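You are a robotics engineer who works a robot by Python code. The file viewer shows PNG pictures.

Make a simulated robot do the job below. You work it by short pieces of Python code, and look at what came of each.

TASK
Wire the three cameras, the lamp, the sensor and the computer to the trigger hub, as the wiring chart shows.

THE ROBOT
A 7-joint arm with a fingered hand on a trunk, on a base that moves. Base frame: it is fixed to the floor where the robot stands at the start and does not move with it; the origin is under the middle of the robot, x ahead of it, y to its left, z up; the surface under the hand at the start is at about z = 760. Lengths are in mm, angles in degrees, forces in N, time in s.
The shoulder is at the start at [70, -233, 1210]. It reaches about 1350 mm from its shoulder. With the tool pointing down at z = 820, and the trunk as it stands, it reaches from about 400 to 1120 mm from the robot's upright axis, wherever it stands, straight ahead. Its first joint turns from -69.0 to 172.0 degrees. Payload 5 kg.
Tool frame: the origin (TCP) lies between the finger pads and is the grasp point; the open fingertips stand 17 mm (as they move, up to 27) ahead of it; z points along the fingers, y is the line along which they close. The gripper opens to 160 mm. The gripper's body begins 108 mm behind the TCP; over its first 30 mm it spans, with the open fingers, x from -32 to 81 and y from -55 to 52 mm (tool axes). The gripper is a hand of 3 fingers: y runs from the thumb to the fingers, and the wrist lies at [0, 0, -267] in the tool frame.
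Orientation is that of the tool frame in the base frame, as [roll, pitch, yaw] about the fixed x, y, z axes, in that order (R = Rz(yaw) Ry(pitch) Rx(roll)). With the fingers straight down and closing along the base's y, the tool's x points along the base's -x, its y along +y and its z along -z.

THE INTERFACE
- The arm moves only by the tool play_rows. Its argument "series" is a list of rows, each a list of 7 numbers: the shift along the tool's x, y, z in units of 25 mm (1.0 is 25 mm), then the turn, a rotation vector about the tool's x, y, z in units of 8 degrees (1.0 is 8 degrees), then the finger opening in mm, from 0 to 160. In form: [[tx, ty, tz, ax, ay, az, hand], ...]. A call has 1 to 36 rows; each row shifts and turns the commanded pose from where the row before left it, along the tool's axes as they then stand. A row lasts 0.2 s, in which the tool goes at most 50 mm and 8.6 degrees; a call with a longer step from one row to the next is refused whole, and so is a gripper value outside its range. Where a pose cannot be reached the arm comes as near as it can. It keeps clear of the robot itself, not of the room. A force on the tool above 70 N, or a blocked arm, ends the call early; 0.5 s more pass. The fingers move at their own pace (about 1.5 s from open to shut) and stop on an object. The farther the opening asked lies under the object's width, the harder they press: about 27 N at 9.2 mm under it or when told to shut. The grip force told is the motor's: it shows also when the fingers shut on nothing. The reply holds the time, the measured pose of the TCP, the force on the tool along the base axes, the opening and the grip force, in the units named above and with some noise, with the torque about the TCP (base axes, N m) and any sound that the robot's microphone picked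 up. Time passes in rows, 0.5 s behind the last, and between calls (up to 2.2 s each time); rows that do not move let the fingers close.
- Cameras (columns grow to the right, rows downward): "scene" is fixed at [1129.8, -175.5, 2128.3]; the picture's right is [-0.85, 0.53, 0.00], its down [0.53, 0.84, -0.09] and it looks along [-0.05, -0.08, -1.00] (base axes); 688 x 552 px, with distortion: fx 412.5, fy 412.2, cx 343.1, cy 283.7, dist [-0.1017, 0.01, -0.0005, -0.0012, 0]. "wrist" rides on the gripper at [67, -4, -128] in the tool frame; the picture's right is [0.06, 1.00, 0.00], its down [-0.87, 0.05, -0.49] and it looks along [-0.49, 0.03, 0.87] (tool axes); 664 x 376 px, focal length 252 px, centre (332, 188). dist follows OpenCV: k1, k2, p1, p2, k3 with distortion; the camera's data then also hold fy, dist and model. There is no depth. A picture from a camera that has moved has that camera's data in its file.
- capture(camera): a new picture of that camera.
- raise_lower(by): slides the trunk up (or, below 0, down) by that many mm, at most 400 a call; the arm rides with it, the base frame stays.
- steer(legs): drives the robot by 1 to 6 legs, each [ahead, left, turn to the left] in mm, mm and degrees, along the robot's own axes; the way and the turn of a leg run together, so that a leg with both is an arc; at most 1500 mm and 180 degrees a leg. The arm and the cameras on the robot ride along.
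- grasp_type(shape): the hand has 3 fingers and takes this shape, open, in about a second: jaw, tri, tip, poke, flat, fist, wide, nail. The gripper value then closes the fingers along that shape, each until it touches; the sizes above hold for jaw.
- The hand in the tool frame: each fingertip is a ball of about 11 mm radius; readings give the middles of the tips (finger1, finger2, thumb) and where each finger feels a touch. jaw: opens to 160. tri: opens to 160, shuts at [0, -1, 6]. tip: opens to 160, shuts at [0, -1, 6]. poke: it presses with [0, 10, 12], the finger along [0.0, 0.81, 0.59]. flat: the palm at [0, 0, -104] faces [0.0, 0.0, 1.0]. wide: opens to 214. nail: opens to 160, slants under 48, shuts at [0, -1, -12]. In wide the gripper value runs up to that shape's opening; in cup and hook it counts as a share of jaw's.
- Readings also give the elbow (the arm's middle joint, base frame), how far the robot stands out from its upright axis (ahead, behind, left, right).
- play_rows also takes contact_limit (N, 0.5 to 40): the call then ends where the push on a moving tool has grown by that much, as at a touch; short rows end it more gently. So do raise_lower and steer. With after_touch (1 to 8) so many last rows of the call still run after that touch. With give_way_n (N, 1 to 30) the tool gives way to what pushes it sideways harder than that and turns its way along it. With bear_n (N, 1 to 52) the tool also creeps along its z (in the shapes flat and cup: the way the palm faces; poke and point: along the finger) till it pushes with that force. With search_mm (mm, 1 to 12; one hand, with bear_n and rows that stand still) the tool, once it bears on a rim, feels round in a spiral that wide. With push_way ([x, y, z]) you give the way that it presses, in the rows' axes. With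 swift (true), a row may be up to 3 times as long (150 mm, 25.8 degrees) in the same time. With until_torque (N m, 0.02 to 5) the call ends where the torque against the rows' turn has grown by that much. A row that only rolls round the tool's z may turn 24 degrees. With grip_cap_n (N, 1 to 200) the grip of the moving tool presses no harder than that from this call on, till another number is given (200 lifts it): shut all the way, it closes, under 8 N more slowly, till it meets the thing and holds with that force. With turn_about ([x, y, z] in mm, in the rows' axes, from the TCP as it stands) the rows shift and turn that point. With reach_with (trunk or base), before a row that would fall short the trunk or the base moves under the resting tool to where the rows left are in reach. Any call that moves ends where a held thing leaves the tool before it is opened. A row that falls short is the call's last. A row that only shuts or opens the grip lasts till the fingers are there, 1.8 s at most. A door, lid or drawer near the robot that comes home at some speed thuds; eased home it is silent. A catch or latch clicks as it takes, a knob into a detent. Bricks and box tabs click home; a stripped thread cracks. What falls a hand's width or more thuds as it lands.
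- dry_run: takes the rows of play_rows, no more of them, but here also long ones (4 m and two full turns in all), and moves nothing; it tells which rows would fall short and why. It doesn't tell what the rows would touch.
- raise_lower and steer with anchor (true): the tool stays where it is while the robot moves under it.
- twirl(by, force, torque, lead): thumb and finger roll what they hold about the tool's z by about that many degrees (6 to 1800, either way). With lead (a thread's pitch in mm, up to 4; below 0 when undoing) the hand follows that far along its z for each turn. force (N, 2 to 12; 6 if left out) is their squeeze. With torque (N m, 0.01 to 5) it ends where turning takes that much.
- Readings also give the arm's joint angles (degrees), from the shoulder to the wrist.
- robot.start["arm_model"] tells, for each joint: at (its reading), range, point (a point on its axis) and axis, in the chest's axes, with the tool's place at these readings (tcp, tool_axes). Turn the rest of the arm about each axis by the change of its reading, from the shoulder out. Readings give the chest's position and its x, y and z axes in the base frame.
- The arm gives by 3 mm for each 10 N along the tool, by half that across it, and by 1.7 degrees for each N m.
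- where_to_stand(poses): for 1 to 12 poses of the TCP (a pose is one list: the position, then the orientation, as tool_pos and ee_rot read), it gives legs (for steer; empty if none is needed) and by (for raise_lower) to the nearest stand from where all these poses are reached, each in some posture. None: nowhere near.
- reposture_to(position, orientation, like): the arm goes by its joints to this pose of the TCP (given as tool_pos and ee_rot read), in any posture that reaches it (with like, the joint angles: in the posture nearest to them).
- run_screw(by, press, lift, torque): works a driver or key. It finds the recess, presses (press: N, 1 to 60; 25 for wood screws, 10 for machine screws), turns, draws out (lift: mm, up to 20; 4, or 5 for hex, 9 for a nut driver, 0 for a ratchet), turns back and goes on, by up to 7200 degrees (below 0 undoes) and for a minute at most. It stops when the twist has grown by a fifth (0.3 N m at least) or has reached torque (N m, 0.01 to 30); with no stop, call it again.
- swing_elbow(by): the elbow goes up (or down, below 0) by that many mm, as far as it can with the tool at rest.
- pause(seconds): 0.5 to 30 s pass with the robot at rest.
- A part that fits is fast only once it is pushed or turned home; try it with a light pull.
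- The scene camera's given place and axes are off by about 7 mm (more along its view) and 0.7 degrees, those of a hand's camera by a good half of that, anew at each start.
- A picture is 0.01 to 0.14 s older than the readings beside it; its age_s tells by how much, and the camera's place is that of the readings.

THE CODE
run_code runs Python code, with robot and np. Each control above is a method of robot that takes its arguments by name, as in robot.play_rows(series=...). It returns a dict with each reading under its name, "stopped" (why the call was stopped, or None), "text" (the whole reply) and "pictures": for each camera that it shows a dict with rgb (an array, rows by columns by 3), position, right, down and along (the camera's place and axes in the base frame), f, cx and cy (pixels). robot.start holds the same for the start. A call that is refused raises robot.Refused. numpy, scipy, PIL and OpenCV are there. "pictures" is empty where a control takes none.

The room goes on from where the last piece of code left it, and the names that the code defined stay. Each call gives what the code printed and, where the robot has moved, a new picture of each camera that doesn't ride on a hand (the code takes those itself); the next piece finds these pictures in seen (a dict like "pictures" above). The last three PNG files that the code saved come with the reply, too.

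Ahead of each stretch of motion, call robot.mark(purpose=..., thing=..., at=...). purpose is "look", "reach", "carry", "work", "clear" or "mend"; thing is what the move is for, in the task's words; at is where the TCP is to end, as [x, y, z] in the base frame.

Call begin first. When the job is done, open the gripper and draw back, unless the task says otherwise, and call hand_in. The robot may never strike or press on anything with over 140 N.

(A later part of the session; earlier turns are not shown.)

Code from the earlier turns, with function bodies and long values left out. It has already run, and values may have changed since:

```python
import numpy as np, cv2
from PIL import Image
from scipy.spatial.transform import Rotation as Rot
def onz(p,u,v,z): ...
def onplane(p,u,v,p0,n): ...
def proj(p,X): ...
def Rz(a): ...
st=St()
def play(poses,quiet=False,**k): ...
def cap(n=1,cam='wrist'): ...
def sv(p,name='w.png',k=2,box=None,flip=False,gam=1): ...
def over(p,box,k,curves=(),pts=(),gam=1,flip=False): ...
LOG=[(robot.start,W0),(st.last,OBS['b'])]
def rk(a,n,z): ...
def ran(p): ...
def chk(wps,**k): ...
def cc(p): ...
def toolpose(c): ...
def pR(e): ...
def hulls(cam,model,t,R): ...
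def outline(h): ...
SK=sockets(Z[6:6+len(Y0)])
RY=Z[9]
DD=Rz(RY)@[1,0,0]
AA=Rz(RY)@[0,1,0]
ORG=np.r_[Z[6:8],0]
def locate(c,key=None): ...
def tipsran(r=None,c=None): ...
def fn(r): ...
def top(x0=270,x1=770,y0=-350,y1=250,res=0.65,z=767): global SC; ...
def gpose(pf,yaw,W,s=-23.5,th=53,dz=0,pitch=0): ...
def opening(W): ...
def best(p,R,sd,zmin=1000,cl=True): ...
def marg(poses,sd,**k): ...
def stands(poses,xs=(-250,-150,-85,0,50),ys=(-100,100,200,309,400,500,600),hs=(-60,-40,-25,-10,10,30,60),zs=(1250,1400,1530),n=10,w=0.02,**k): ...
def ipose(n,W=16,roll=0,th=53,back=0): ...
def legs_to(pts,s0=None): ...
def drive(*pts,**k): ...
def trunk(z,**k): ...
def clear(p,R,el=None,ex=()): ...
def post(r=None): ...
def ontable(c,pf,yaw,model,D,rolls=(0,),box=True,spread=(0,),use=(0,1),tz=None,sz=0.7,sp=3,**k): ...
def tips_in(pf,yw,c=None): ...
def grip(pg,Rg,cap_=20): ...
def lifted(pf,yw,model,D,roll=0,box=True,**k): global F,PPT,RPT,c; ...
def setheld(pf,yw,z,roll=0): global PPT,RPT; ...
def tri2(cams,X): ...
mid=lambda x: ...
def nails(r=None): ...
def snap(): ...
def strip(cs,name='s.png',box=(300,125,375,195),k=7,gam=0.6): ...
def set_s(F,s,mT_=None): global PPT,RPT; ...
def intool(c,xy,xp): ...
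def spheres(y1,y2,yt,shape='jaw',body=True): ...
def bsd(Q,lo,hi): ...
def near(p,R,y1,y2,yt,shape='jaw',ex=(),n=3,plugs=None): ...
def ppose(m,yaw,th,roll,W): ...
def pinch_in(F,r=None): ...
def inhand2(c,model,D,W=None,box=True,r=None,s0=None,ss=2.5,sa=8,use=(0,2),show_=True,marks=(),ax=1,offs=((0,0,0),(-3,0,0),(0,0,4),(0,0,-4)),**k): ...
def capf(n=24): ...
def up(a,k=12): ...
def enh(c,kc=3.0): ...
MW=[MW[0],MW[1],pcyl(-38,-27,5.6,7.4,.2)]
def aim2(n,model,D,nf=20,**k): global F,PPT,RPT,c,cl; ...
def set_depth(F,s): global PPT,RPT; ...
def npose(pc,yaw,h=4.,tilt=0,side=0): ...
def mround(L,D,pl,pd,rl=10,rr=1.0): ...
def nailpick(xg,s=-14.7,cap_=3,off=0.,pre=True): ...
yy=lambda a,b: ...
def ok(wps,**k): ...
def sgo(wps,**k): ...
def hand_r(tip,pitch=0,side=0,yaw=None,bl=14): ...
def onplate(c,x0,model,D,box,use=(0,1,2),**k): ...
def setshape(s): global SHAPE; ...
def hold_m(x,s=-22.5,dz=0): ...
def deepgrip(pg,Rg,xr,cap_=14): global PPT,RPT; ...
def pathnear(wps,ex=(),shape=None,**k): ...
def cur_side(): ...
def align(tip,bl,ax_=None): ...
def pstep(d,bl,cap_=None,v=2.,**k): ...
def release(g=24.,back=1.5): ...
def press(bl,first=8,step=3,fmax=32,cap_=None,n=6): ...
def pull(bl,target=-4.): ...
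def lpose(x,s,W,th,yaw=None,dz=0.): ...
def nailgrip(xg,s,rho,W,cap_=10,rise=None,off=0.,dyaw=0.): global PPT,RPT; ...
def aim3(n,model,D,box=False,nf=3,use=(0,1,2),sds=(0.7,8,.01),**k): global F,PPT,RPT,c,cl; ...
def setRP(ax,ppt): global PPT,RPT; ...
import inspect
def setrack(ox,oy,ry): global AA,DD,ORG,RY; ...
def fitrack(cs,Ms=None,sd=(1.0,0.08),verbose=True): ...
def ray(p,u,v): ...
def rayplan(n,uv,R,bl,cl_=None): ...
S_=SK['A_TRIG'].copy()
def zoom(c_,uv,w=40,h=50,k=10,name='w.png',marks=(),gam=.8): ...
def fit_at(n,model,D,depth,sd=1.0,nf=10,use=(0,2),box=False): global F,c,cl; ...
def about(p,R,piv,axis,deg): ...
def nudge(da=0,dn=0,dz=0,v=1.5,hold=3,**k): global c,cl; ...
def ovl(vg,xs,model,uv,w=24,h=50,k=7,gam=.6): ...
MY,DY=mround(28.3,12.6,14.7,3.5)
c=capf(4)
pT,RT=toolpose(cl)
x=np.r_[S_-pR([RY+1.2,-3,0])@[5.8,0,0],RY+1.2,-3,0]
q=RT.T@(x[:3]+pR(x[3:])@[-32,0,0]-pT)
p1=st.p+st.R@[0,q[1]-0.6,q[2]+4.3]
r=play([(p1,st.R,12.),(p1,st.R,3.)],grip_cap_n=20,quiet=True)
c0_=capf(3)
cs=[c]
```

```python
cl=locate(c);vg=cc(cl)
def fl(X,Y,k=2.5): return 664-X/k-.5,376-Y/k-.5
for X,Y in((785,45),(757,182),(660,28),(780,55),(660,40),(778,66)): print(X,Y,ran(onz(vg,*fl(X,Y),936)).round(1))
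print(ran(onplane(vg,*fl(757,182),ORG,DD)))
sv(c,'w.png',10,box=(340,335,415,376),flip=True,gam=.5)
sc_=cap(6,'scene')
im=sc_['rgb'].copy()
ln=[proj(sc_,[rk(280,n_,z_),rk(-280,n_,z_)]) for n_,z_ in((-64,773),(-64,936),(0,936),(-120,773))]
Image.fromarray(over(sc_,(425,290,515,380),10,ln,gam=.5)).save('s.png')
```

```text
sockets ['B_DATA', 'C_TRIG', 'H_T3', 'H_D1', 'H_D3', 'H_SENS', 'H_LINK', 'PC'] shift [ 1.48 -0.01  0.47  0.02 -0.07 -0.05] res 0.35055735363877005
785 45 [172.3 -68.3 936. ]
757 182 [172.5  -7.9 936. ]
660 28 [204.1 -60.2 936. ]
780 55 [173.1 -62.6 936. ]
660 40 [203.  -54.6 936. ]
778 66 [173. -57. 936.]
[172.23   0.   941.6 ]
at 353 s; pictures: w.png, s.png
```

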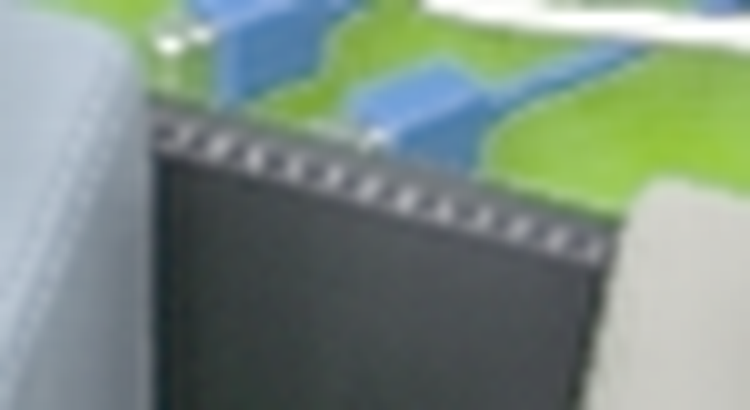

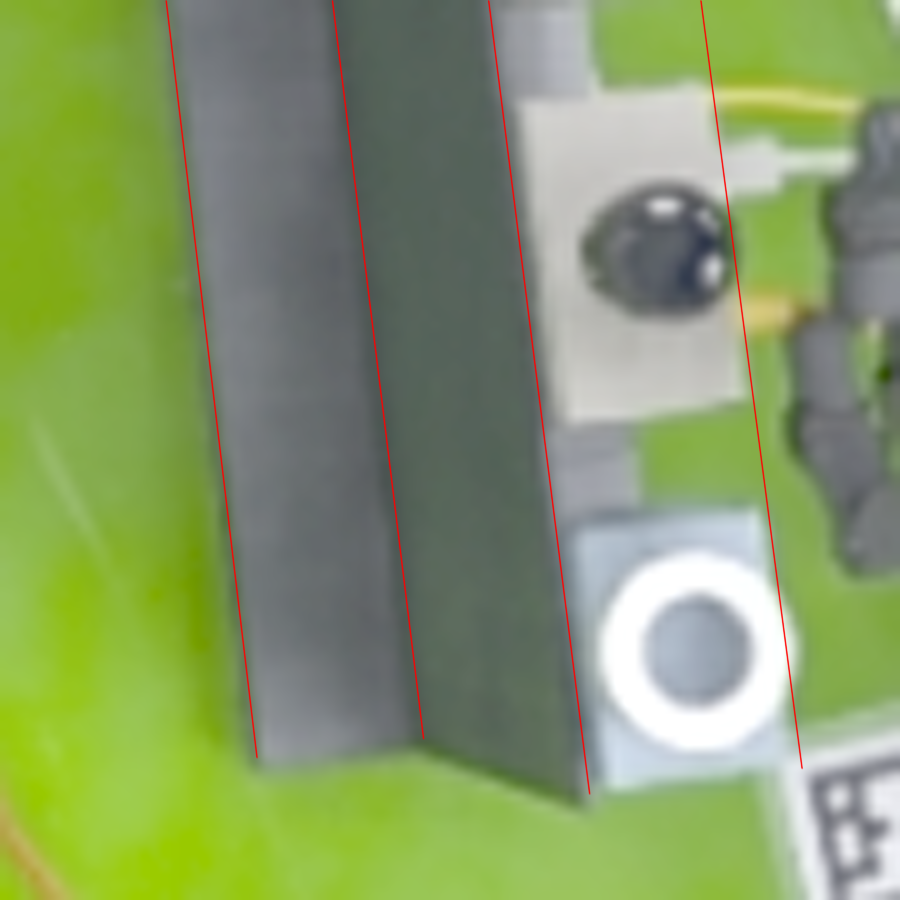

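```python
src=inspect.getsource(near).replace('(275,0,937)','(275,0,942)').replace('(-275,-60,874)','(-275,-65,874)');exec(src)
Rs=np.c_[-AA,-DD,[0,0,-1.]];print(np.linalg.det(Rs))
ps=rk(103,-19.5,905.8+6.3)
Rm=Rz(25)@pR([RY,0,0])@np.diag([-1,1,-1.])
wps=[(st.p-DD*5,None,0.),(st.p-DD*7,None,14.),(rk(146,58,935),None,20.),(rk(135,45,1000),Rm,50.),(rk(103,-19.5,1003),Rs,104.),(ps+[0,0,38],Rs,104.)]
print(pathnear(wps[2:],v=35,blend=25));print(ok(wps,v=35,blend=25),ok([(ps,Rs,104.)]))
print(near(ps,Rs,62.5,62.5,-63,'jaw',n=5),near(ps,Rs,56,56,-56.5,'jaw',n=5))
```

```text
0.9999999999999999
[('A_TRIG', (2.2, 'f20.0')), ('tops', (6.4, 'th0.0')), ('A_DATA', (17.7, 'th0.5')), ('lens124', (18.6, 'thnail'))]
18 clear (55, 'lens124') | would fall short: row 4, 7 (row 4: joint 6 at its end (1 is at the shoulder); short by 19.0 mm and 7.0 degrees; another posture of the arm reaches the last pose; with reach_with the robot looks for a place from which the rows are 
16 clear (31, 'lens124') | every row is in reach
False True
[(1.6, 'A_DATA', 'f20.0'), (6.1, 'tops', 'th0.0'), (15.7, 'A_TRIG', 'f20.0'), (22.2, 'lens124', 'th2.5'), (49.9, 'hub', 'thnail')] [(-0.4, 'tops', 'th0.0'), (0.9, 'A_DATA', 'f20.25'), (13.2, 'A_TRIG', 'f20.0'), (21.1, 'lens124', 'th2.5'), (46.9, 'hub', 'thnail')]
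at 353 s; pictures: scene
```

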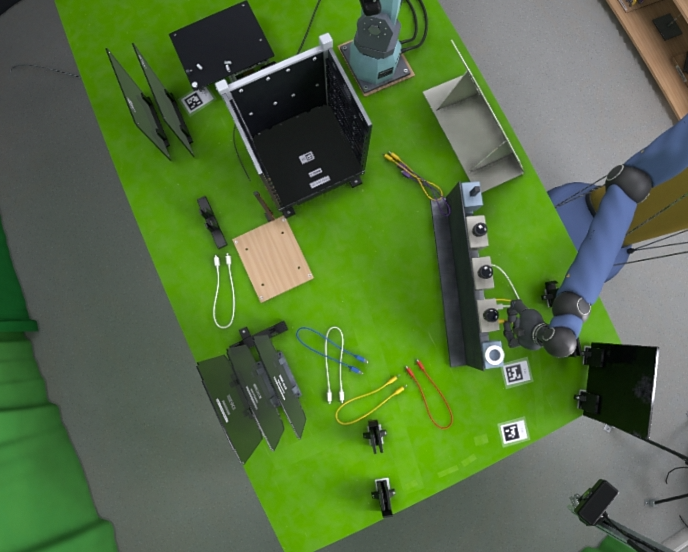

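```python
Rt=lambda t,R: Rot.from_rotvec(-AA*np.radians(t)).as_matrix()@R
for t1,t2,t3 in((10,20,12),(12,25,20)):
    wps=[(st.p-DD*5,None,0.),(st.p-DD*7,None,14.),(rk(146,58,935),Rt(t1,st.R),20.),(rk(135,45,1000),Rt(t2,Rm),50.),(rk(103,-22,1003),Rt(t3,Rs),104.),(ps+[0,0,38],Rt(3,Rs),104.)]
    r=chk(wps,v=35,blend=25);print(r['text'][:600])
print(pathnear(wps[2:],v=35,blend=25))
```

```text
19 clear (55, 'lens124') | every row is in reach
every row is in reach
fingertips at the last pose, as now bent (base frame): [[732.0, 7.0, 964.0], [737.0, 37.0, 961.0], [744.0, 17.0, 965.0]]
20 clear (55, 'lens124') | every row is in reach
every row is in reach
fingertips at the last pose, as now bent (base frame): [[732.0, 7.0, 964.0], [737.0, 38.0, 961.0], [744.0, 18.0, 965.0]]
[('A_TRIG', (-1.2, 'f20.0')), ('tops', (7.4, 'th0.0')), ('A_DATA', (14.2, 'th0.5')), ('lens124', (22.4, 'th0.0'))]
at 353 s; pictures: scene
```

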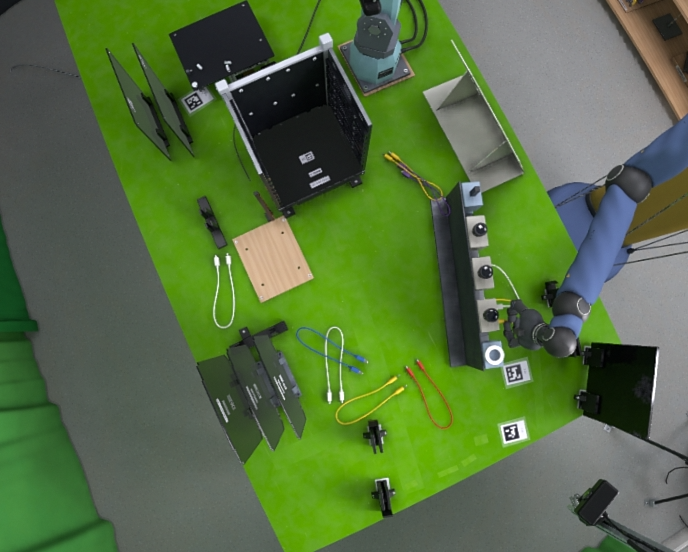

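```python
robot.mark(purpose='clear',thing='yellow plug in CAM A TRIG',at=[float(v) for v in st.p-DD*7])
r=play([(st.p-DD*4,st.R,3.),(st.p-DD*6,st.R,3.),(st.p-DD*6,st.R,14.)],quiet=True);print(fn(r),r['fingertips'],r.get('touch'))
t1,t2,t3=10,20,12
wps=[(rk(146,58,935),Rt(t1,st.R),20.),(rk(135,45,1000),Rt(t2,Rm),60.),(rk(103,-22,1003),Rt(t3,Rs),106.),(ps+[0,0,52],Rt(2,Rs),106.)]
robot.mark(purpose='reach',thing='white plug in CAM A DATA',at=[float(v) for v in ps])
r=sgo(wps,v=35,blend=25,acc=8,hold=1,quiet=True);print(fn(r),r['fingertips'],r.get('touch'),r['joint angles'])
c=capf(6);cl=locate(c);LOG.append((st.last,c));sv(c,'w.png',2.5,flip=True)
```

```text
[ 0.22 -1.34 -0.1 ] [[15.0, 17.5, -12.4], [-14.8, 18.1, -12.0], [0.1, -18.6, -12.4]] None
20 clear (57, 'lens124') | every row is in reach
[ 0.18 -0.13  0.8 ] [[15.2, 63.4, 6.8], [-14.4, 62.7, 6.8], [-0.2, -64.8, 4.3]] None [32.4, -12.1, 5.4, 78.4, -38.0, -112.7, -116.7]
sockets [] shift [0. 0. 0. 0. 0. 0.] res None
at 359 s; pictures: scene, w.png
```

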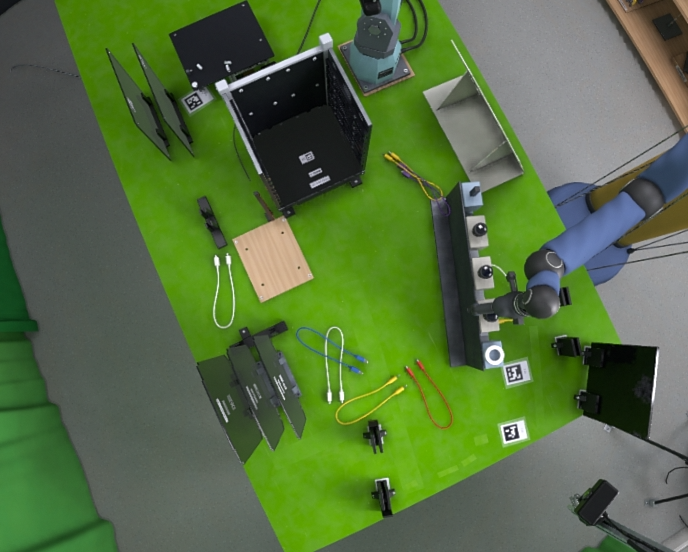

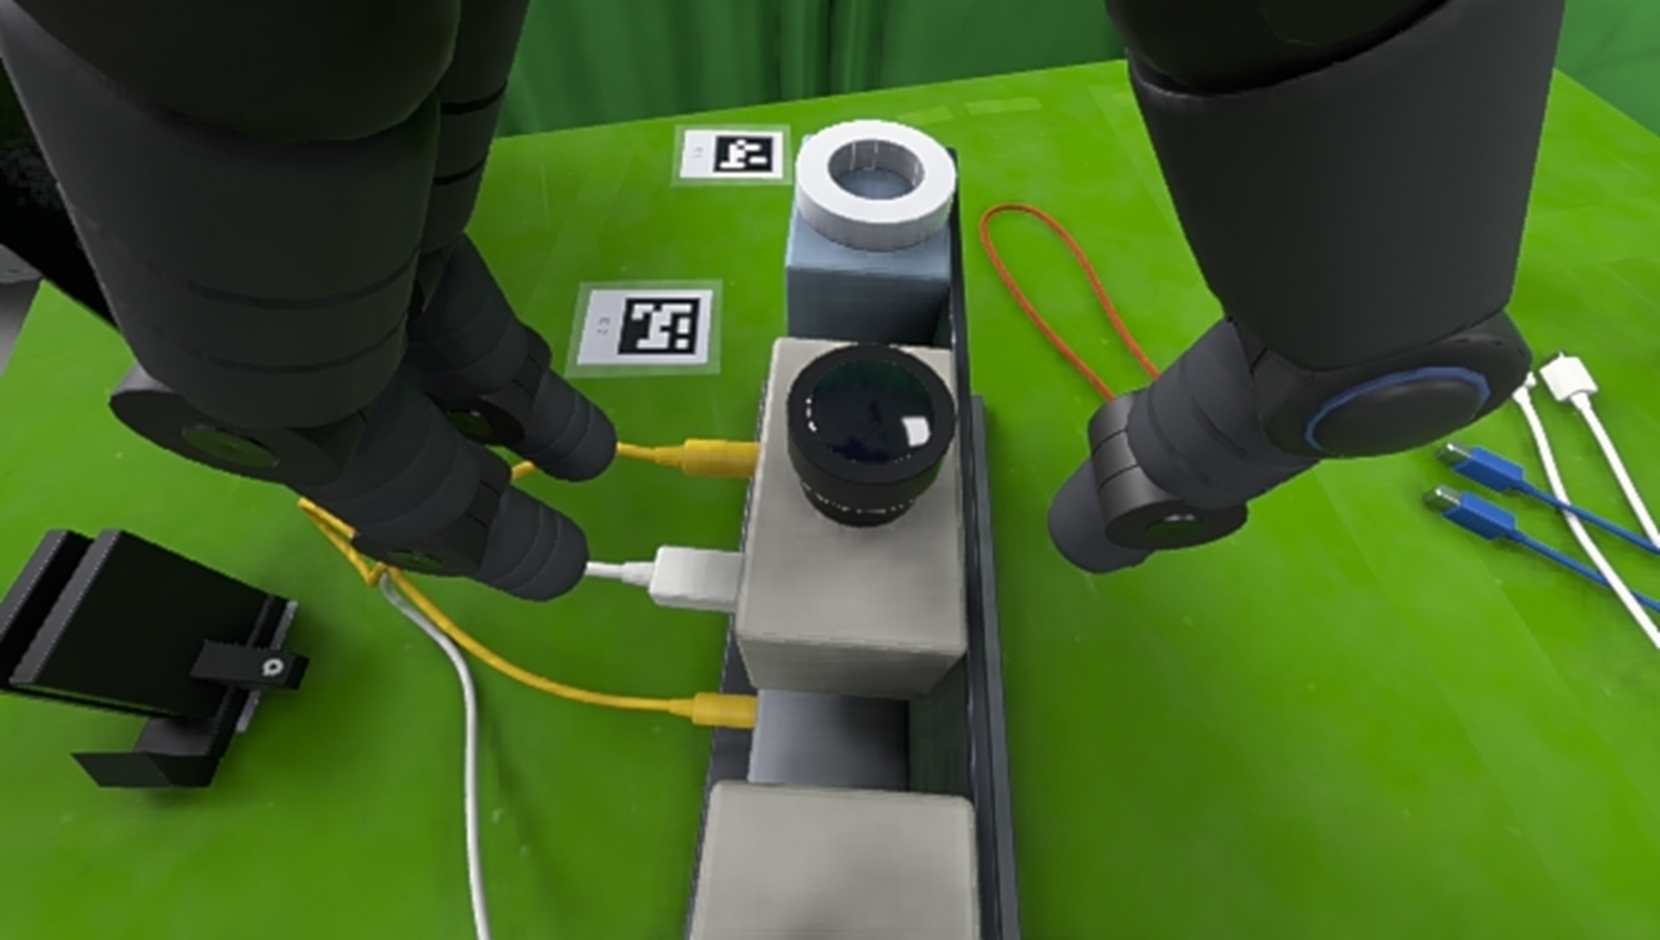

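```python
vg=cc(c)
for X,Y,z in((657,546,912.7),(657,590,912.7),(686,440,910),(686,470,905),(978,700,934),(993,900,934),(738,635,941.6),(775,340,941.6),(622,573,906)): print(X,Y,ran(onz(vg,*fl(X,Y),z)).round(1))
ln=[outline(q) for q in hulls(vg,MW,SK['A_DATA']-DD*3,pR([RY,0,0]))]+[outline(q) for q in hulls(vg,MY,SK['A_TRIG'],pR([RY,0,0]))]+[proj(vg,[rk(200,-65,934),rk(30,-65,934)])]
Image.fromarray(over(vg,(250,90,440,220),7,ln,gam=.6)[::-1,::-1]).save('w.png');print(ran(toolpose(c)[0]),ran(st.p))
```

```text
657 546 [109.2  30.2 912.7]
657 590 [ 95.4  27.5 912.7]
686 440 [149.3  28.9 910. ]
686 470 [140.4  28.1 905. ]
978 700 [ 67.2 -60.4 934. ]
993 900 [ 27.  -61.4 934. ]
738 635 [ 76.6  -1.4 941.6]
775 340 [168.9  -0.5 941.6]
622 573 [102.1  41.  906. ]
[103.56 -19.27 964.32] [103.  -19.5 964.1]
at 359 s; pictures: w.png
```

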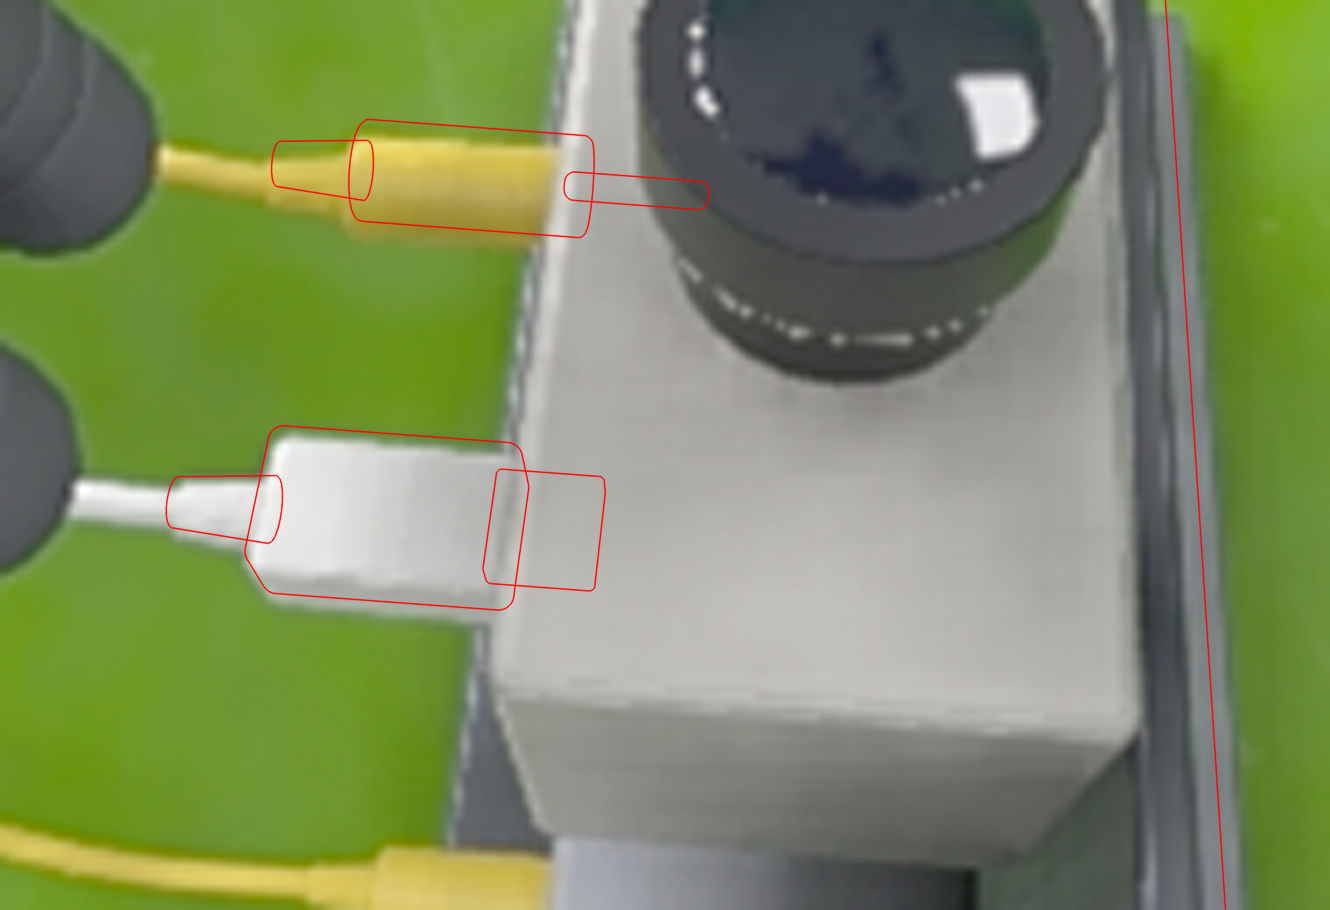

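```python
ps=rk(101.6,-18.,905.5+6.5)
r=sgo([(ps+[0,0,20],Rs,104.),(ps,Rs,102.)],v=12,acc=5,blend=10,hold=2,quiet=True);print(fn(r),r['fingertips'],r.get('touch'),r['joint angles'])
c=capf(6);LOG.append((st.last,c));sv(c,'w.png',2.5,flip=True);print(tipsran(c=c))
```

```text
6 clear (33, 'lens124') | every row is in reach
[-0.21  0.39 -0.24] [[14.7, 62.3, 6.3], [-14.5, 62.1, 7.3], [0.3, -63.0, 5.1]] None [31.6, -10.3, 4.3, 73.8, -38.2, -108.4, -115.4]
[[ 88.44  43.59 905.47]
 [117.64  43.51 904.49]
 [103.36 -81.64 907.36]]
at 361 s; pictures: scene, w.png
```

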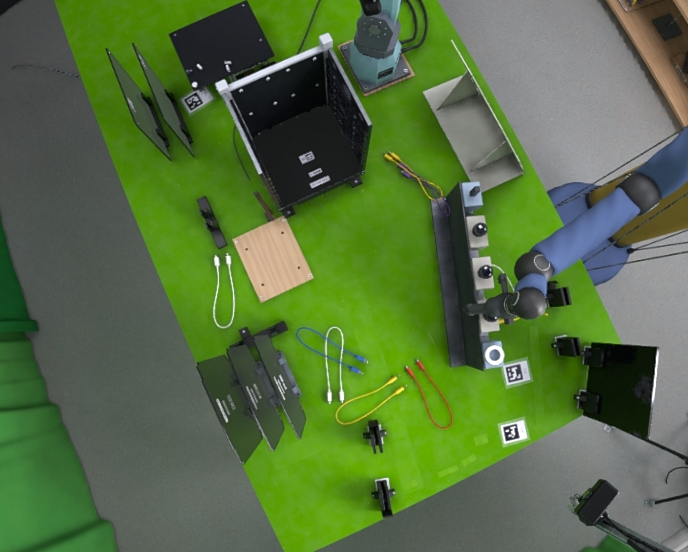

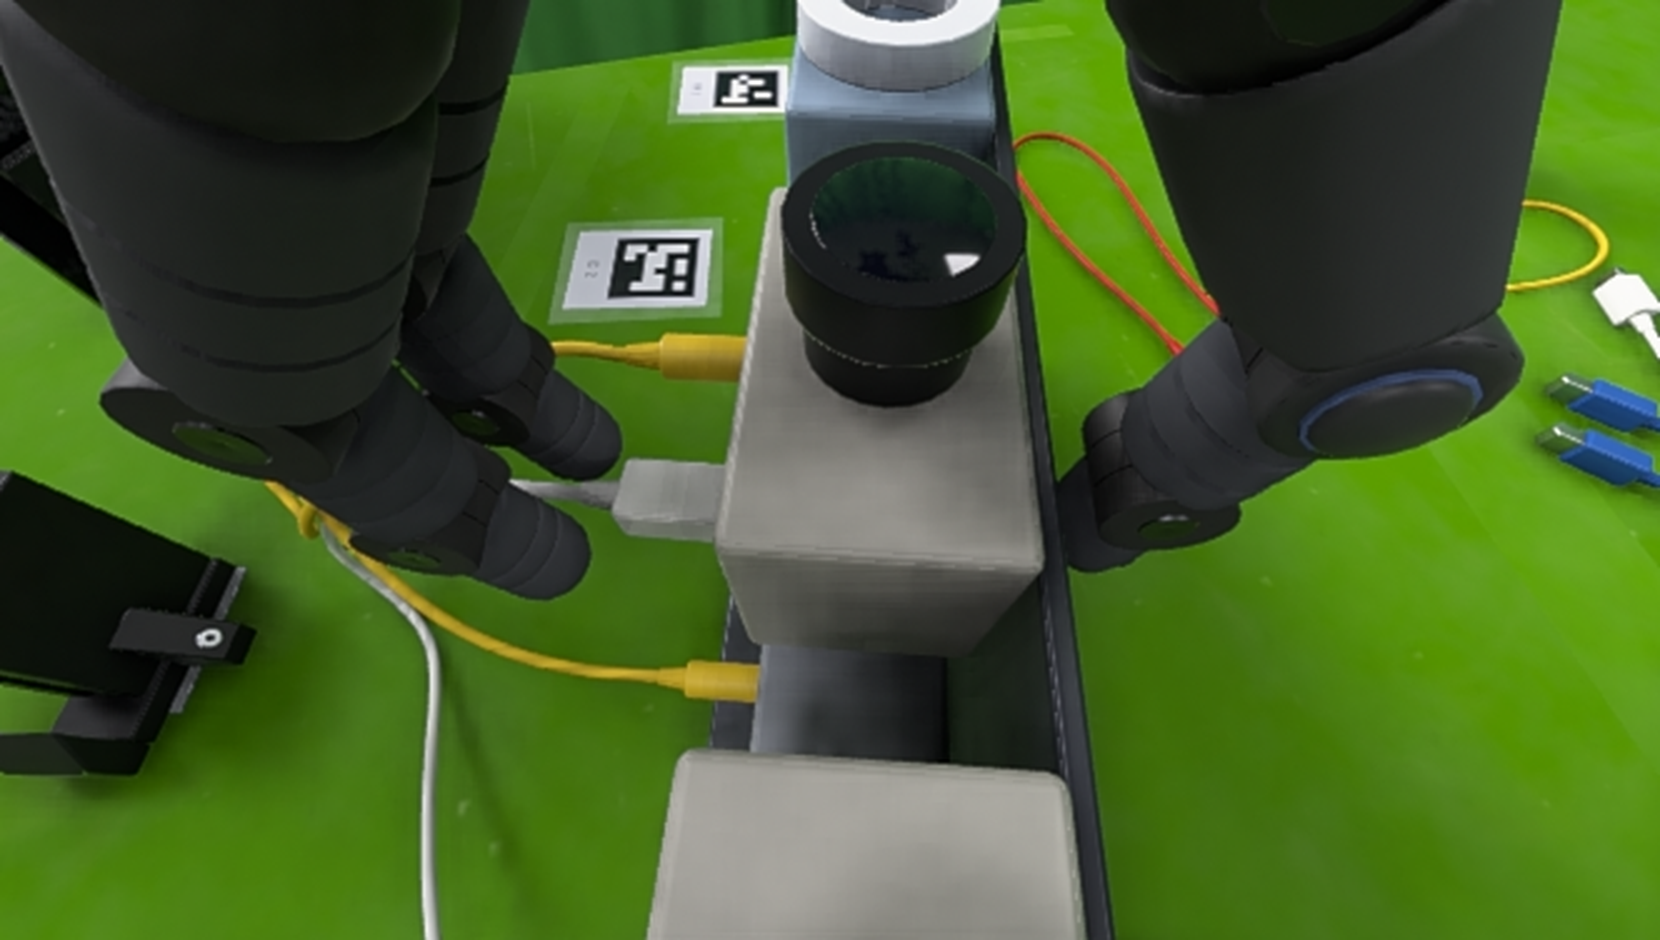

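```python
robot.mark(purpose='work',thing='white plug in CAM A DATA: squeeze home',at=[float(v) for v in ps])
r=play([(st.p,st.R,76.)],grip_cap_n=8,quiet=True);print(fn(r),r['fingertips'],r.get('touch'),r['finger_force'],r['width'],r.get('heard'))
c=capf(3);print(tipsran(c=c));zoom(c,(410,180),w=60,h=45,k=10,gam=.7)
```

```text
[ 0.72  0.15 -0.53] [[14.4, 45.1, 6.7], [-14.9, 54.5, 6.6], [0.0, -55.4, 5.1]] [[6.1, 46.4, 5.1], [-9.9, 46.9, 6.3], [0.0, -45.9, 4.9]] 8.0 82.6 None
[[ 87.18  26.89 904.51]
 [116.46  36.37 904.74]
 [101.87 -73.57 905.93]]
at 368 s; pictures: scene, w.png
```

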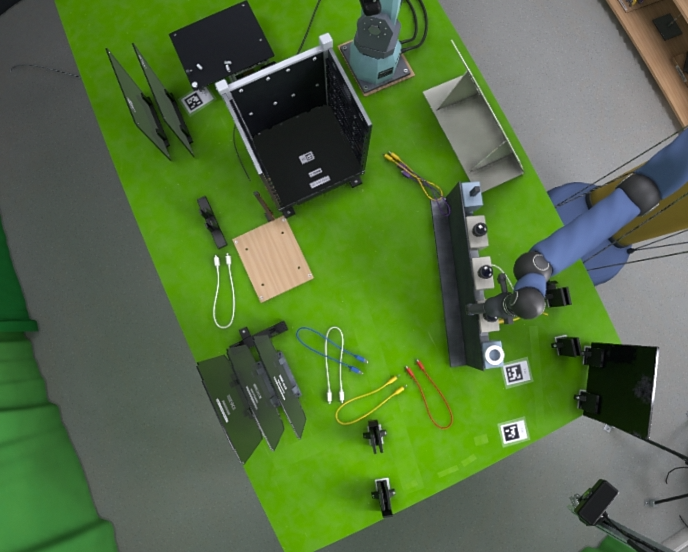

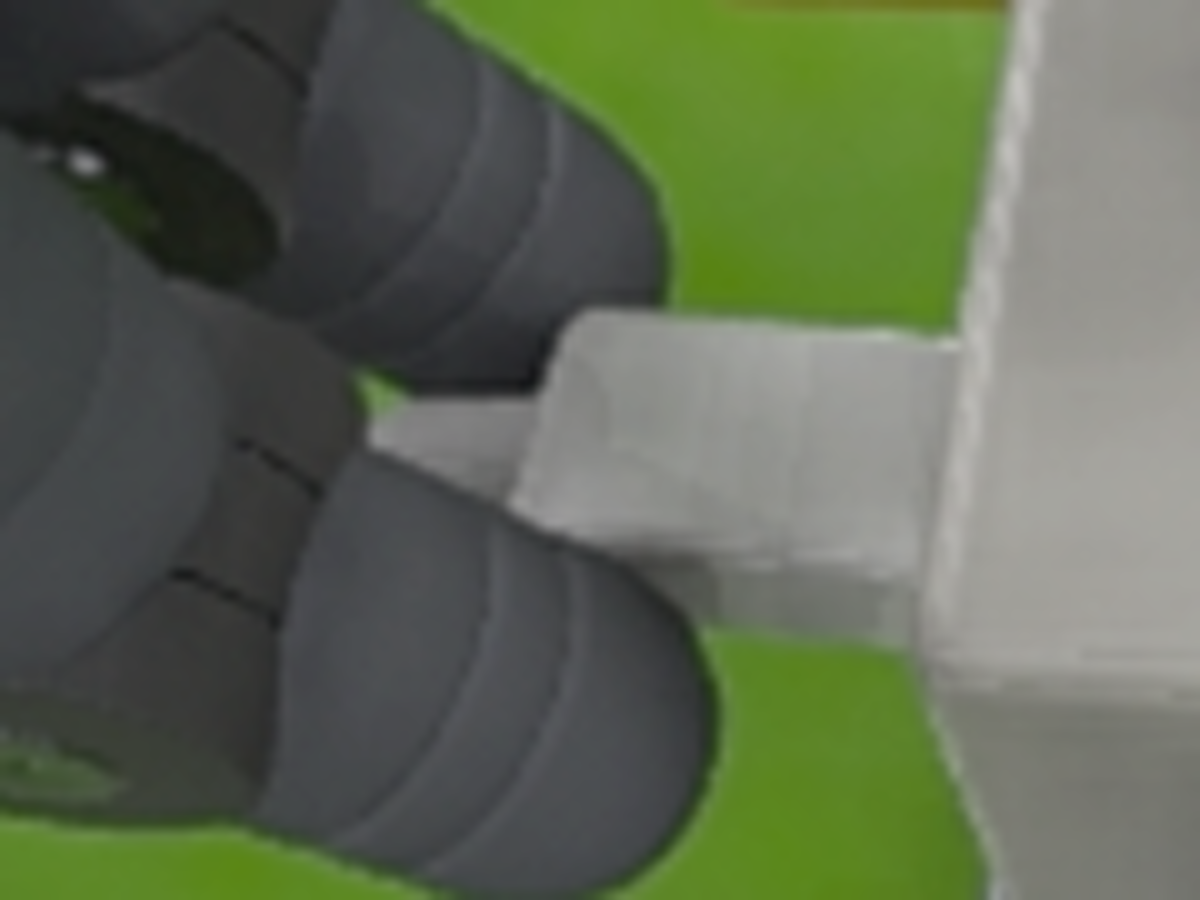

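```python
r=play([(st.p,st.R,96.)],quiet=True)
r=play([(st.p+AA*1.9+[0,0,.5],st.R,96.),(st.p+AA*1.9+[0,0,.5],st.R,96.),(st.p+AA*1.9+[0,0,.5],st.R,80.)],grip_cap_n=8,quiet=True);print(fn(r),r['fingertips'],r.get('touch'),r['finger_force'],r['width'],r.get('heard'))
c=capf(3);print(tipsran(c=c));zoom(c,(410,180),w=60,h=45,k=10,gam=.7)
```

```text
[0.26 0.43 0.2 ] [[15.7, 52.1, 6.7], [-15.4, 51.9, 7.6], [0.1, -56.3, 6.0]] [[8.2, 48.3, 6.7], [-8.6, 47.6, 5.4], [0.7, -45.5, 4.8]] 8.4 84.9 None
[[ 87.57  33.68 906.29]
 [118.67  33.54 905.44]
 [103.38 -74.69 906.78]]
at 377 s; pictures: scene, w.png
```

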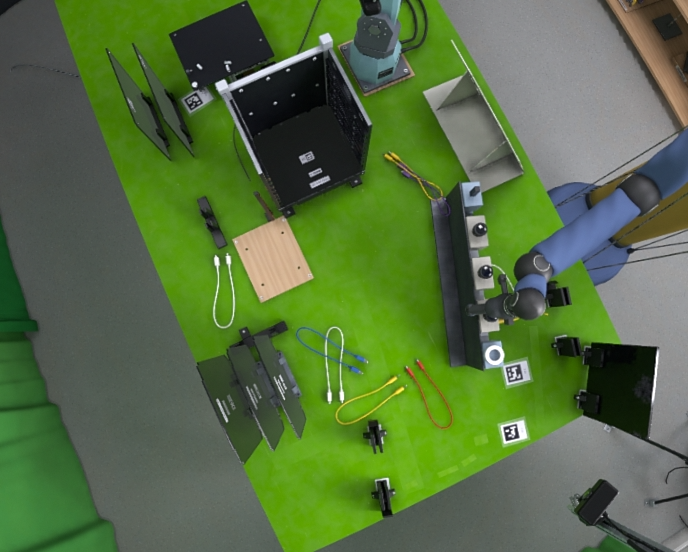

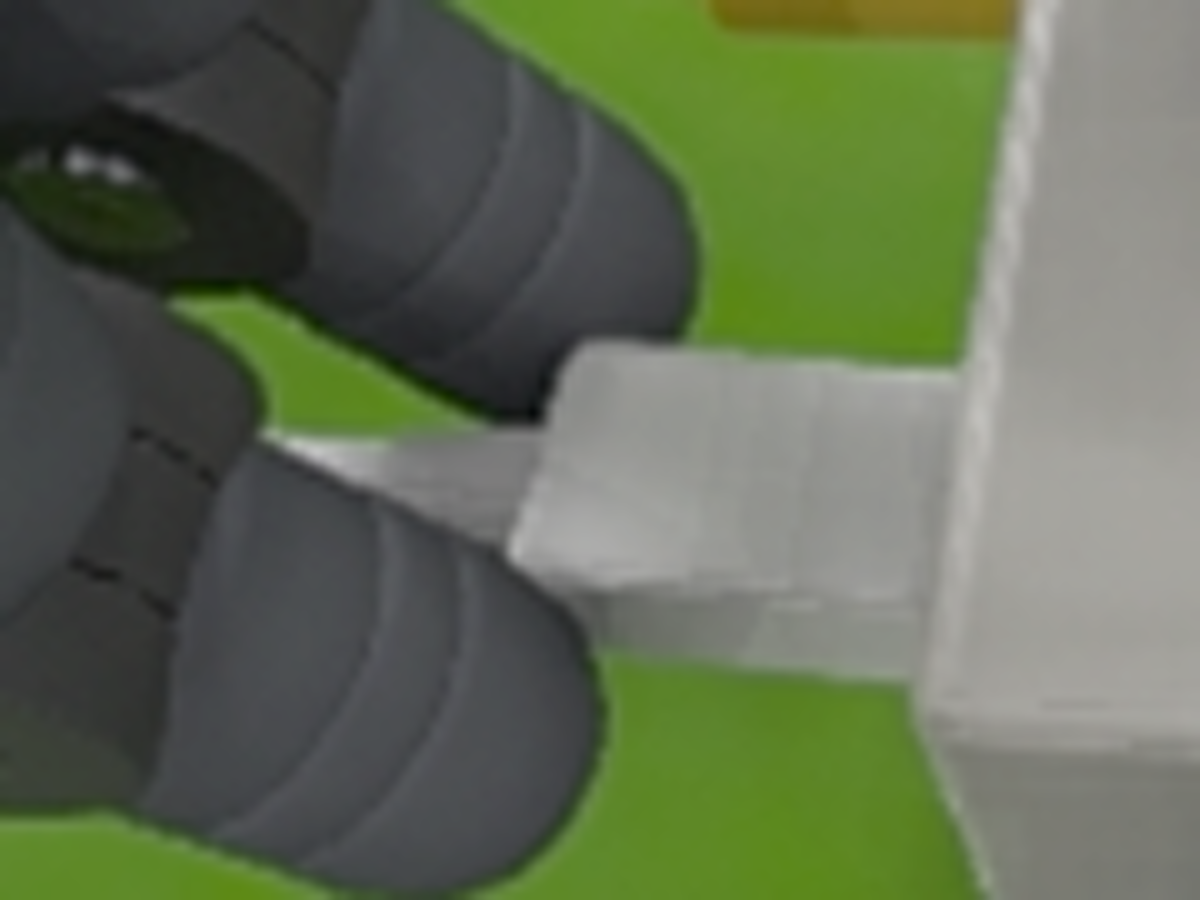

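```python
r=play([(st.p+DD*1.5,st.R,72.)]+[(st.p+DD*1.5,st.R,72.)]*2,grip_cap_n=27,quiet=True);print(fn(r),r['fingertips'],r.get('touch'),r['finger_force'],r['width'],r.get('heard'))
c=capf(3);print(tipsran(c=c));zoom(c,(410,180),w=60,h=45,k=10,gam=.7)
```

```text
[  1.46 -11.13  -2.13] [[15.6, 48.0, 7.2], [-15.0, 45.7, 6.4], [0.1, -51.0, 5.1]] [[7.2, 48.4, 5.1], [-8.6, 48.5, 5.0], [-0.2, -42.3, 5.4]] 0.0 76.6 None
[[ 88.06  25.46 905.89]
 [118.67  23.24 906.78]
 [103.8  -73.5  908.08]]
at 380 s; pictures: scene, w.png
```

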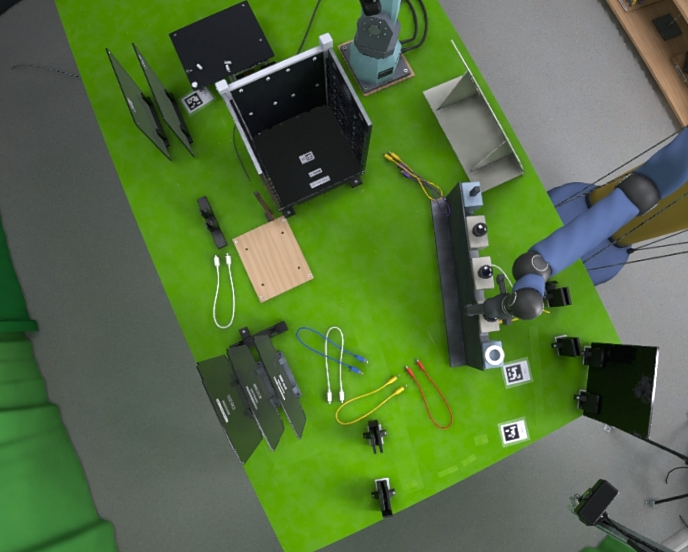

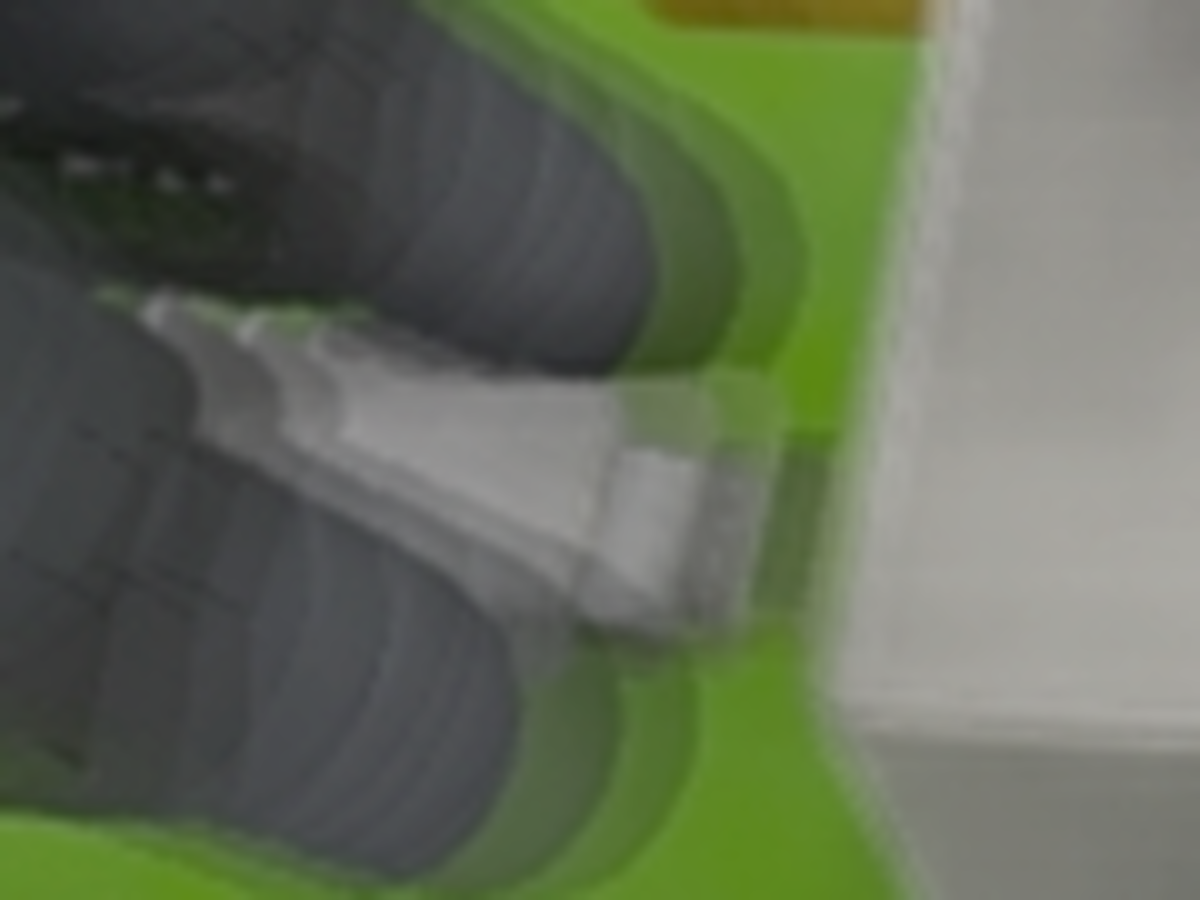

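```python
r=robot.capture(camera='wrist');c=r['pictures']['wrist'];print(r['text']);sv(c,'w.png',2.5,flip=True);zoom(c,(420,180),w=70,h=50,k=8,gam=.7,name='f.png')
```

```text
taken
at 380 s; pictures: w.png, f.png
```

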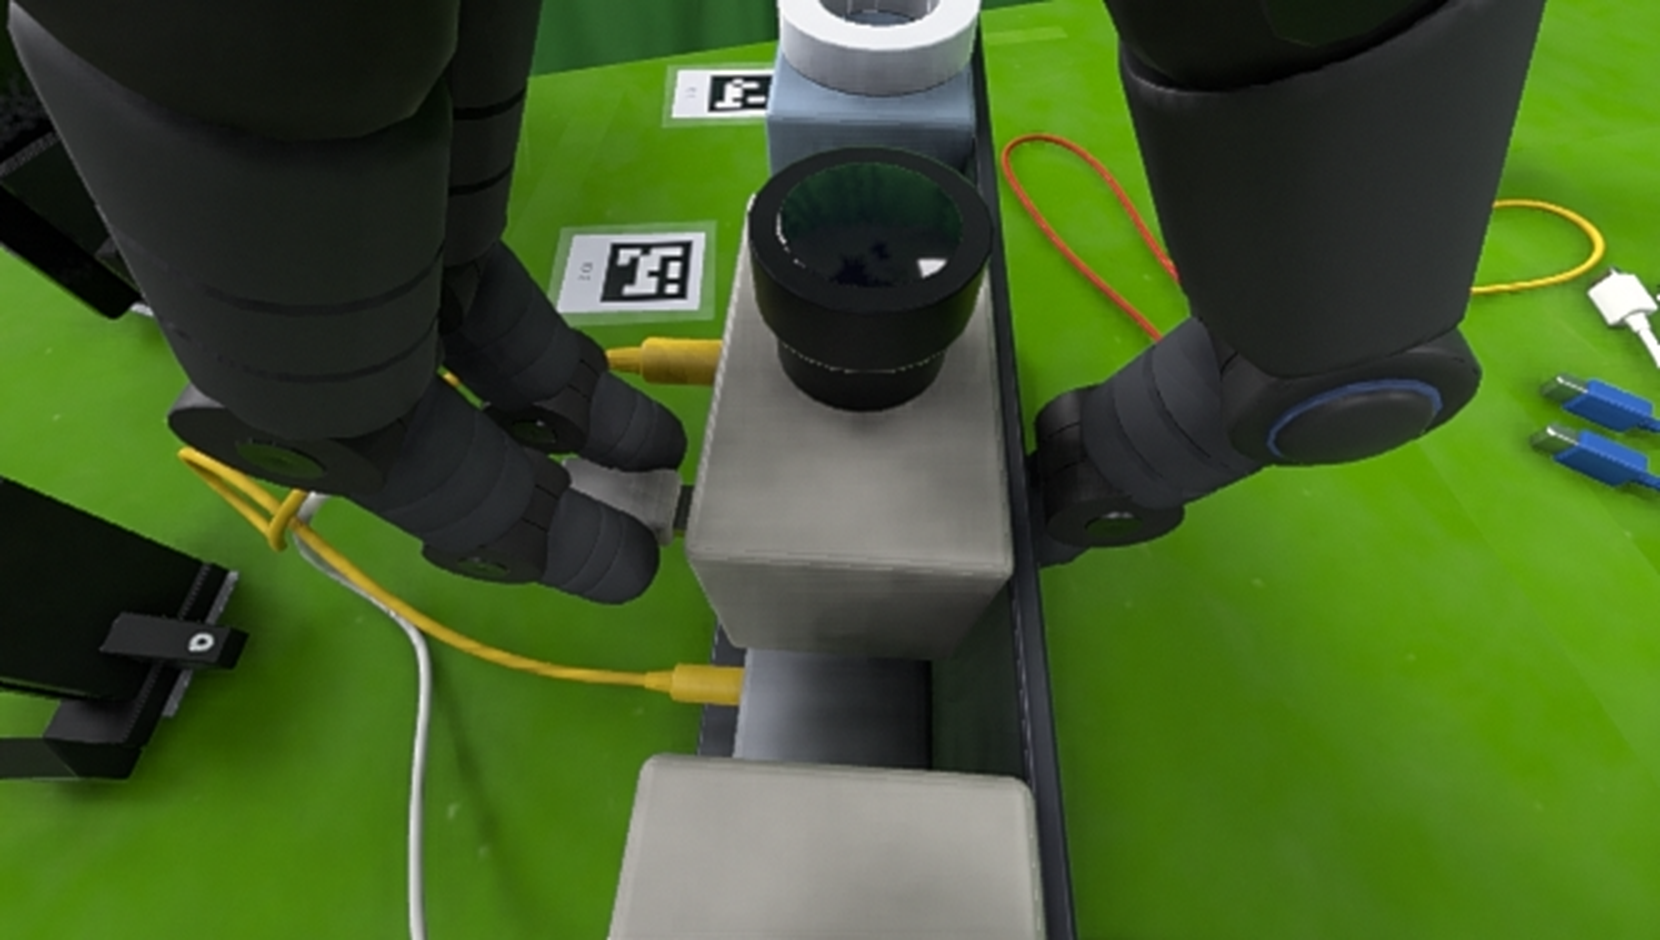

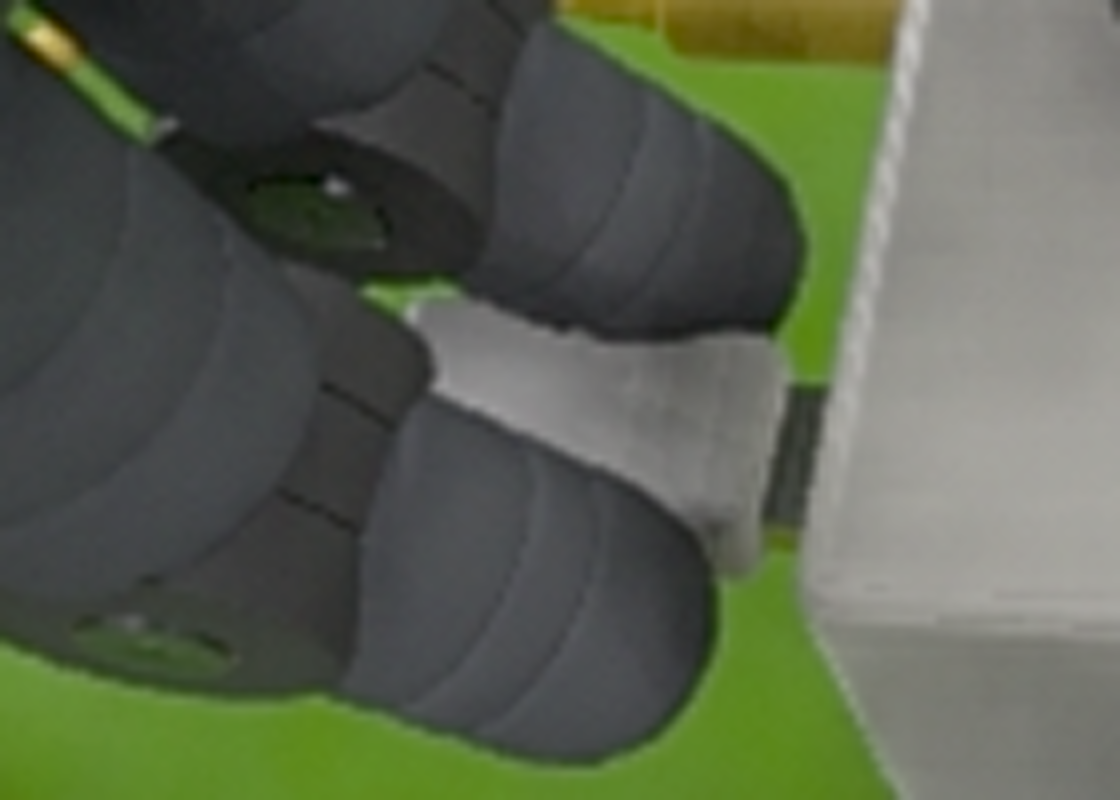

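```python
r=robot.pause(seconds=0.5);st.last=r;print(r['text']);print(fn(r))
c=capf(1);print(tipsran(c=c));zoom(c,(420,180),w=70,h=50,k=8,gam=.7,name='f.png')
```

```text
time_s: 380.0
tool_pos: [741.3, 17.8, 912.7]
ee_rot: [-179.9, 0.2, -116.2]
wrist_force: [10.7, -4.9, -0.8]
mean force: [10.12, -4.31, -1.35]
moment: [0.0, -0.05, 0.01]
width: 73.3
finger_force: 0.0
shape: nail
fingertips: [[14.9, 46.9, 6.8], [-14.9, 46.4, 6.9], [0.5, -49.8, 4.7]]
touch: [[8.7, 48.0, 3.2], [-7.5, 47.7, 5.0], [0.5, -40.3, 5.7]]
joint angles: [32.1, -10.3, 4.6, 73.2, -38.1, -108.4, -115.7]
elbow: [246.1, -33.1, 1083.8]
trunk travel left (down, up): [-921.0, 19.0]
robot x, y, heading: [-151.3, 103.6, -0.1]
stands out: [981.0, 280.0, 280.0, 317.0]
chest position: [-140.5, 101.6, 1531.2]
chest axes: [[1.0, -0.0012, -0.0057], [0.0012, 1.0, 0.0022], [0.0057, -0.0022, 1.0]]
[  0.64 -10.98  -1.35]
[[ 89.12  23.37 906.84]
 [118.92  22.92 906.85]
 [103.69 -73.3  909.07]]
at 380 s; pictures: scene, f.png
```

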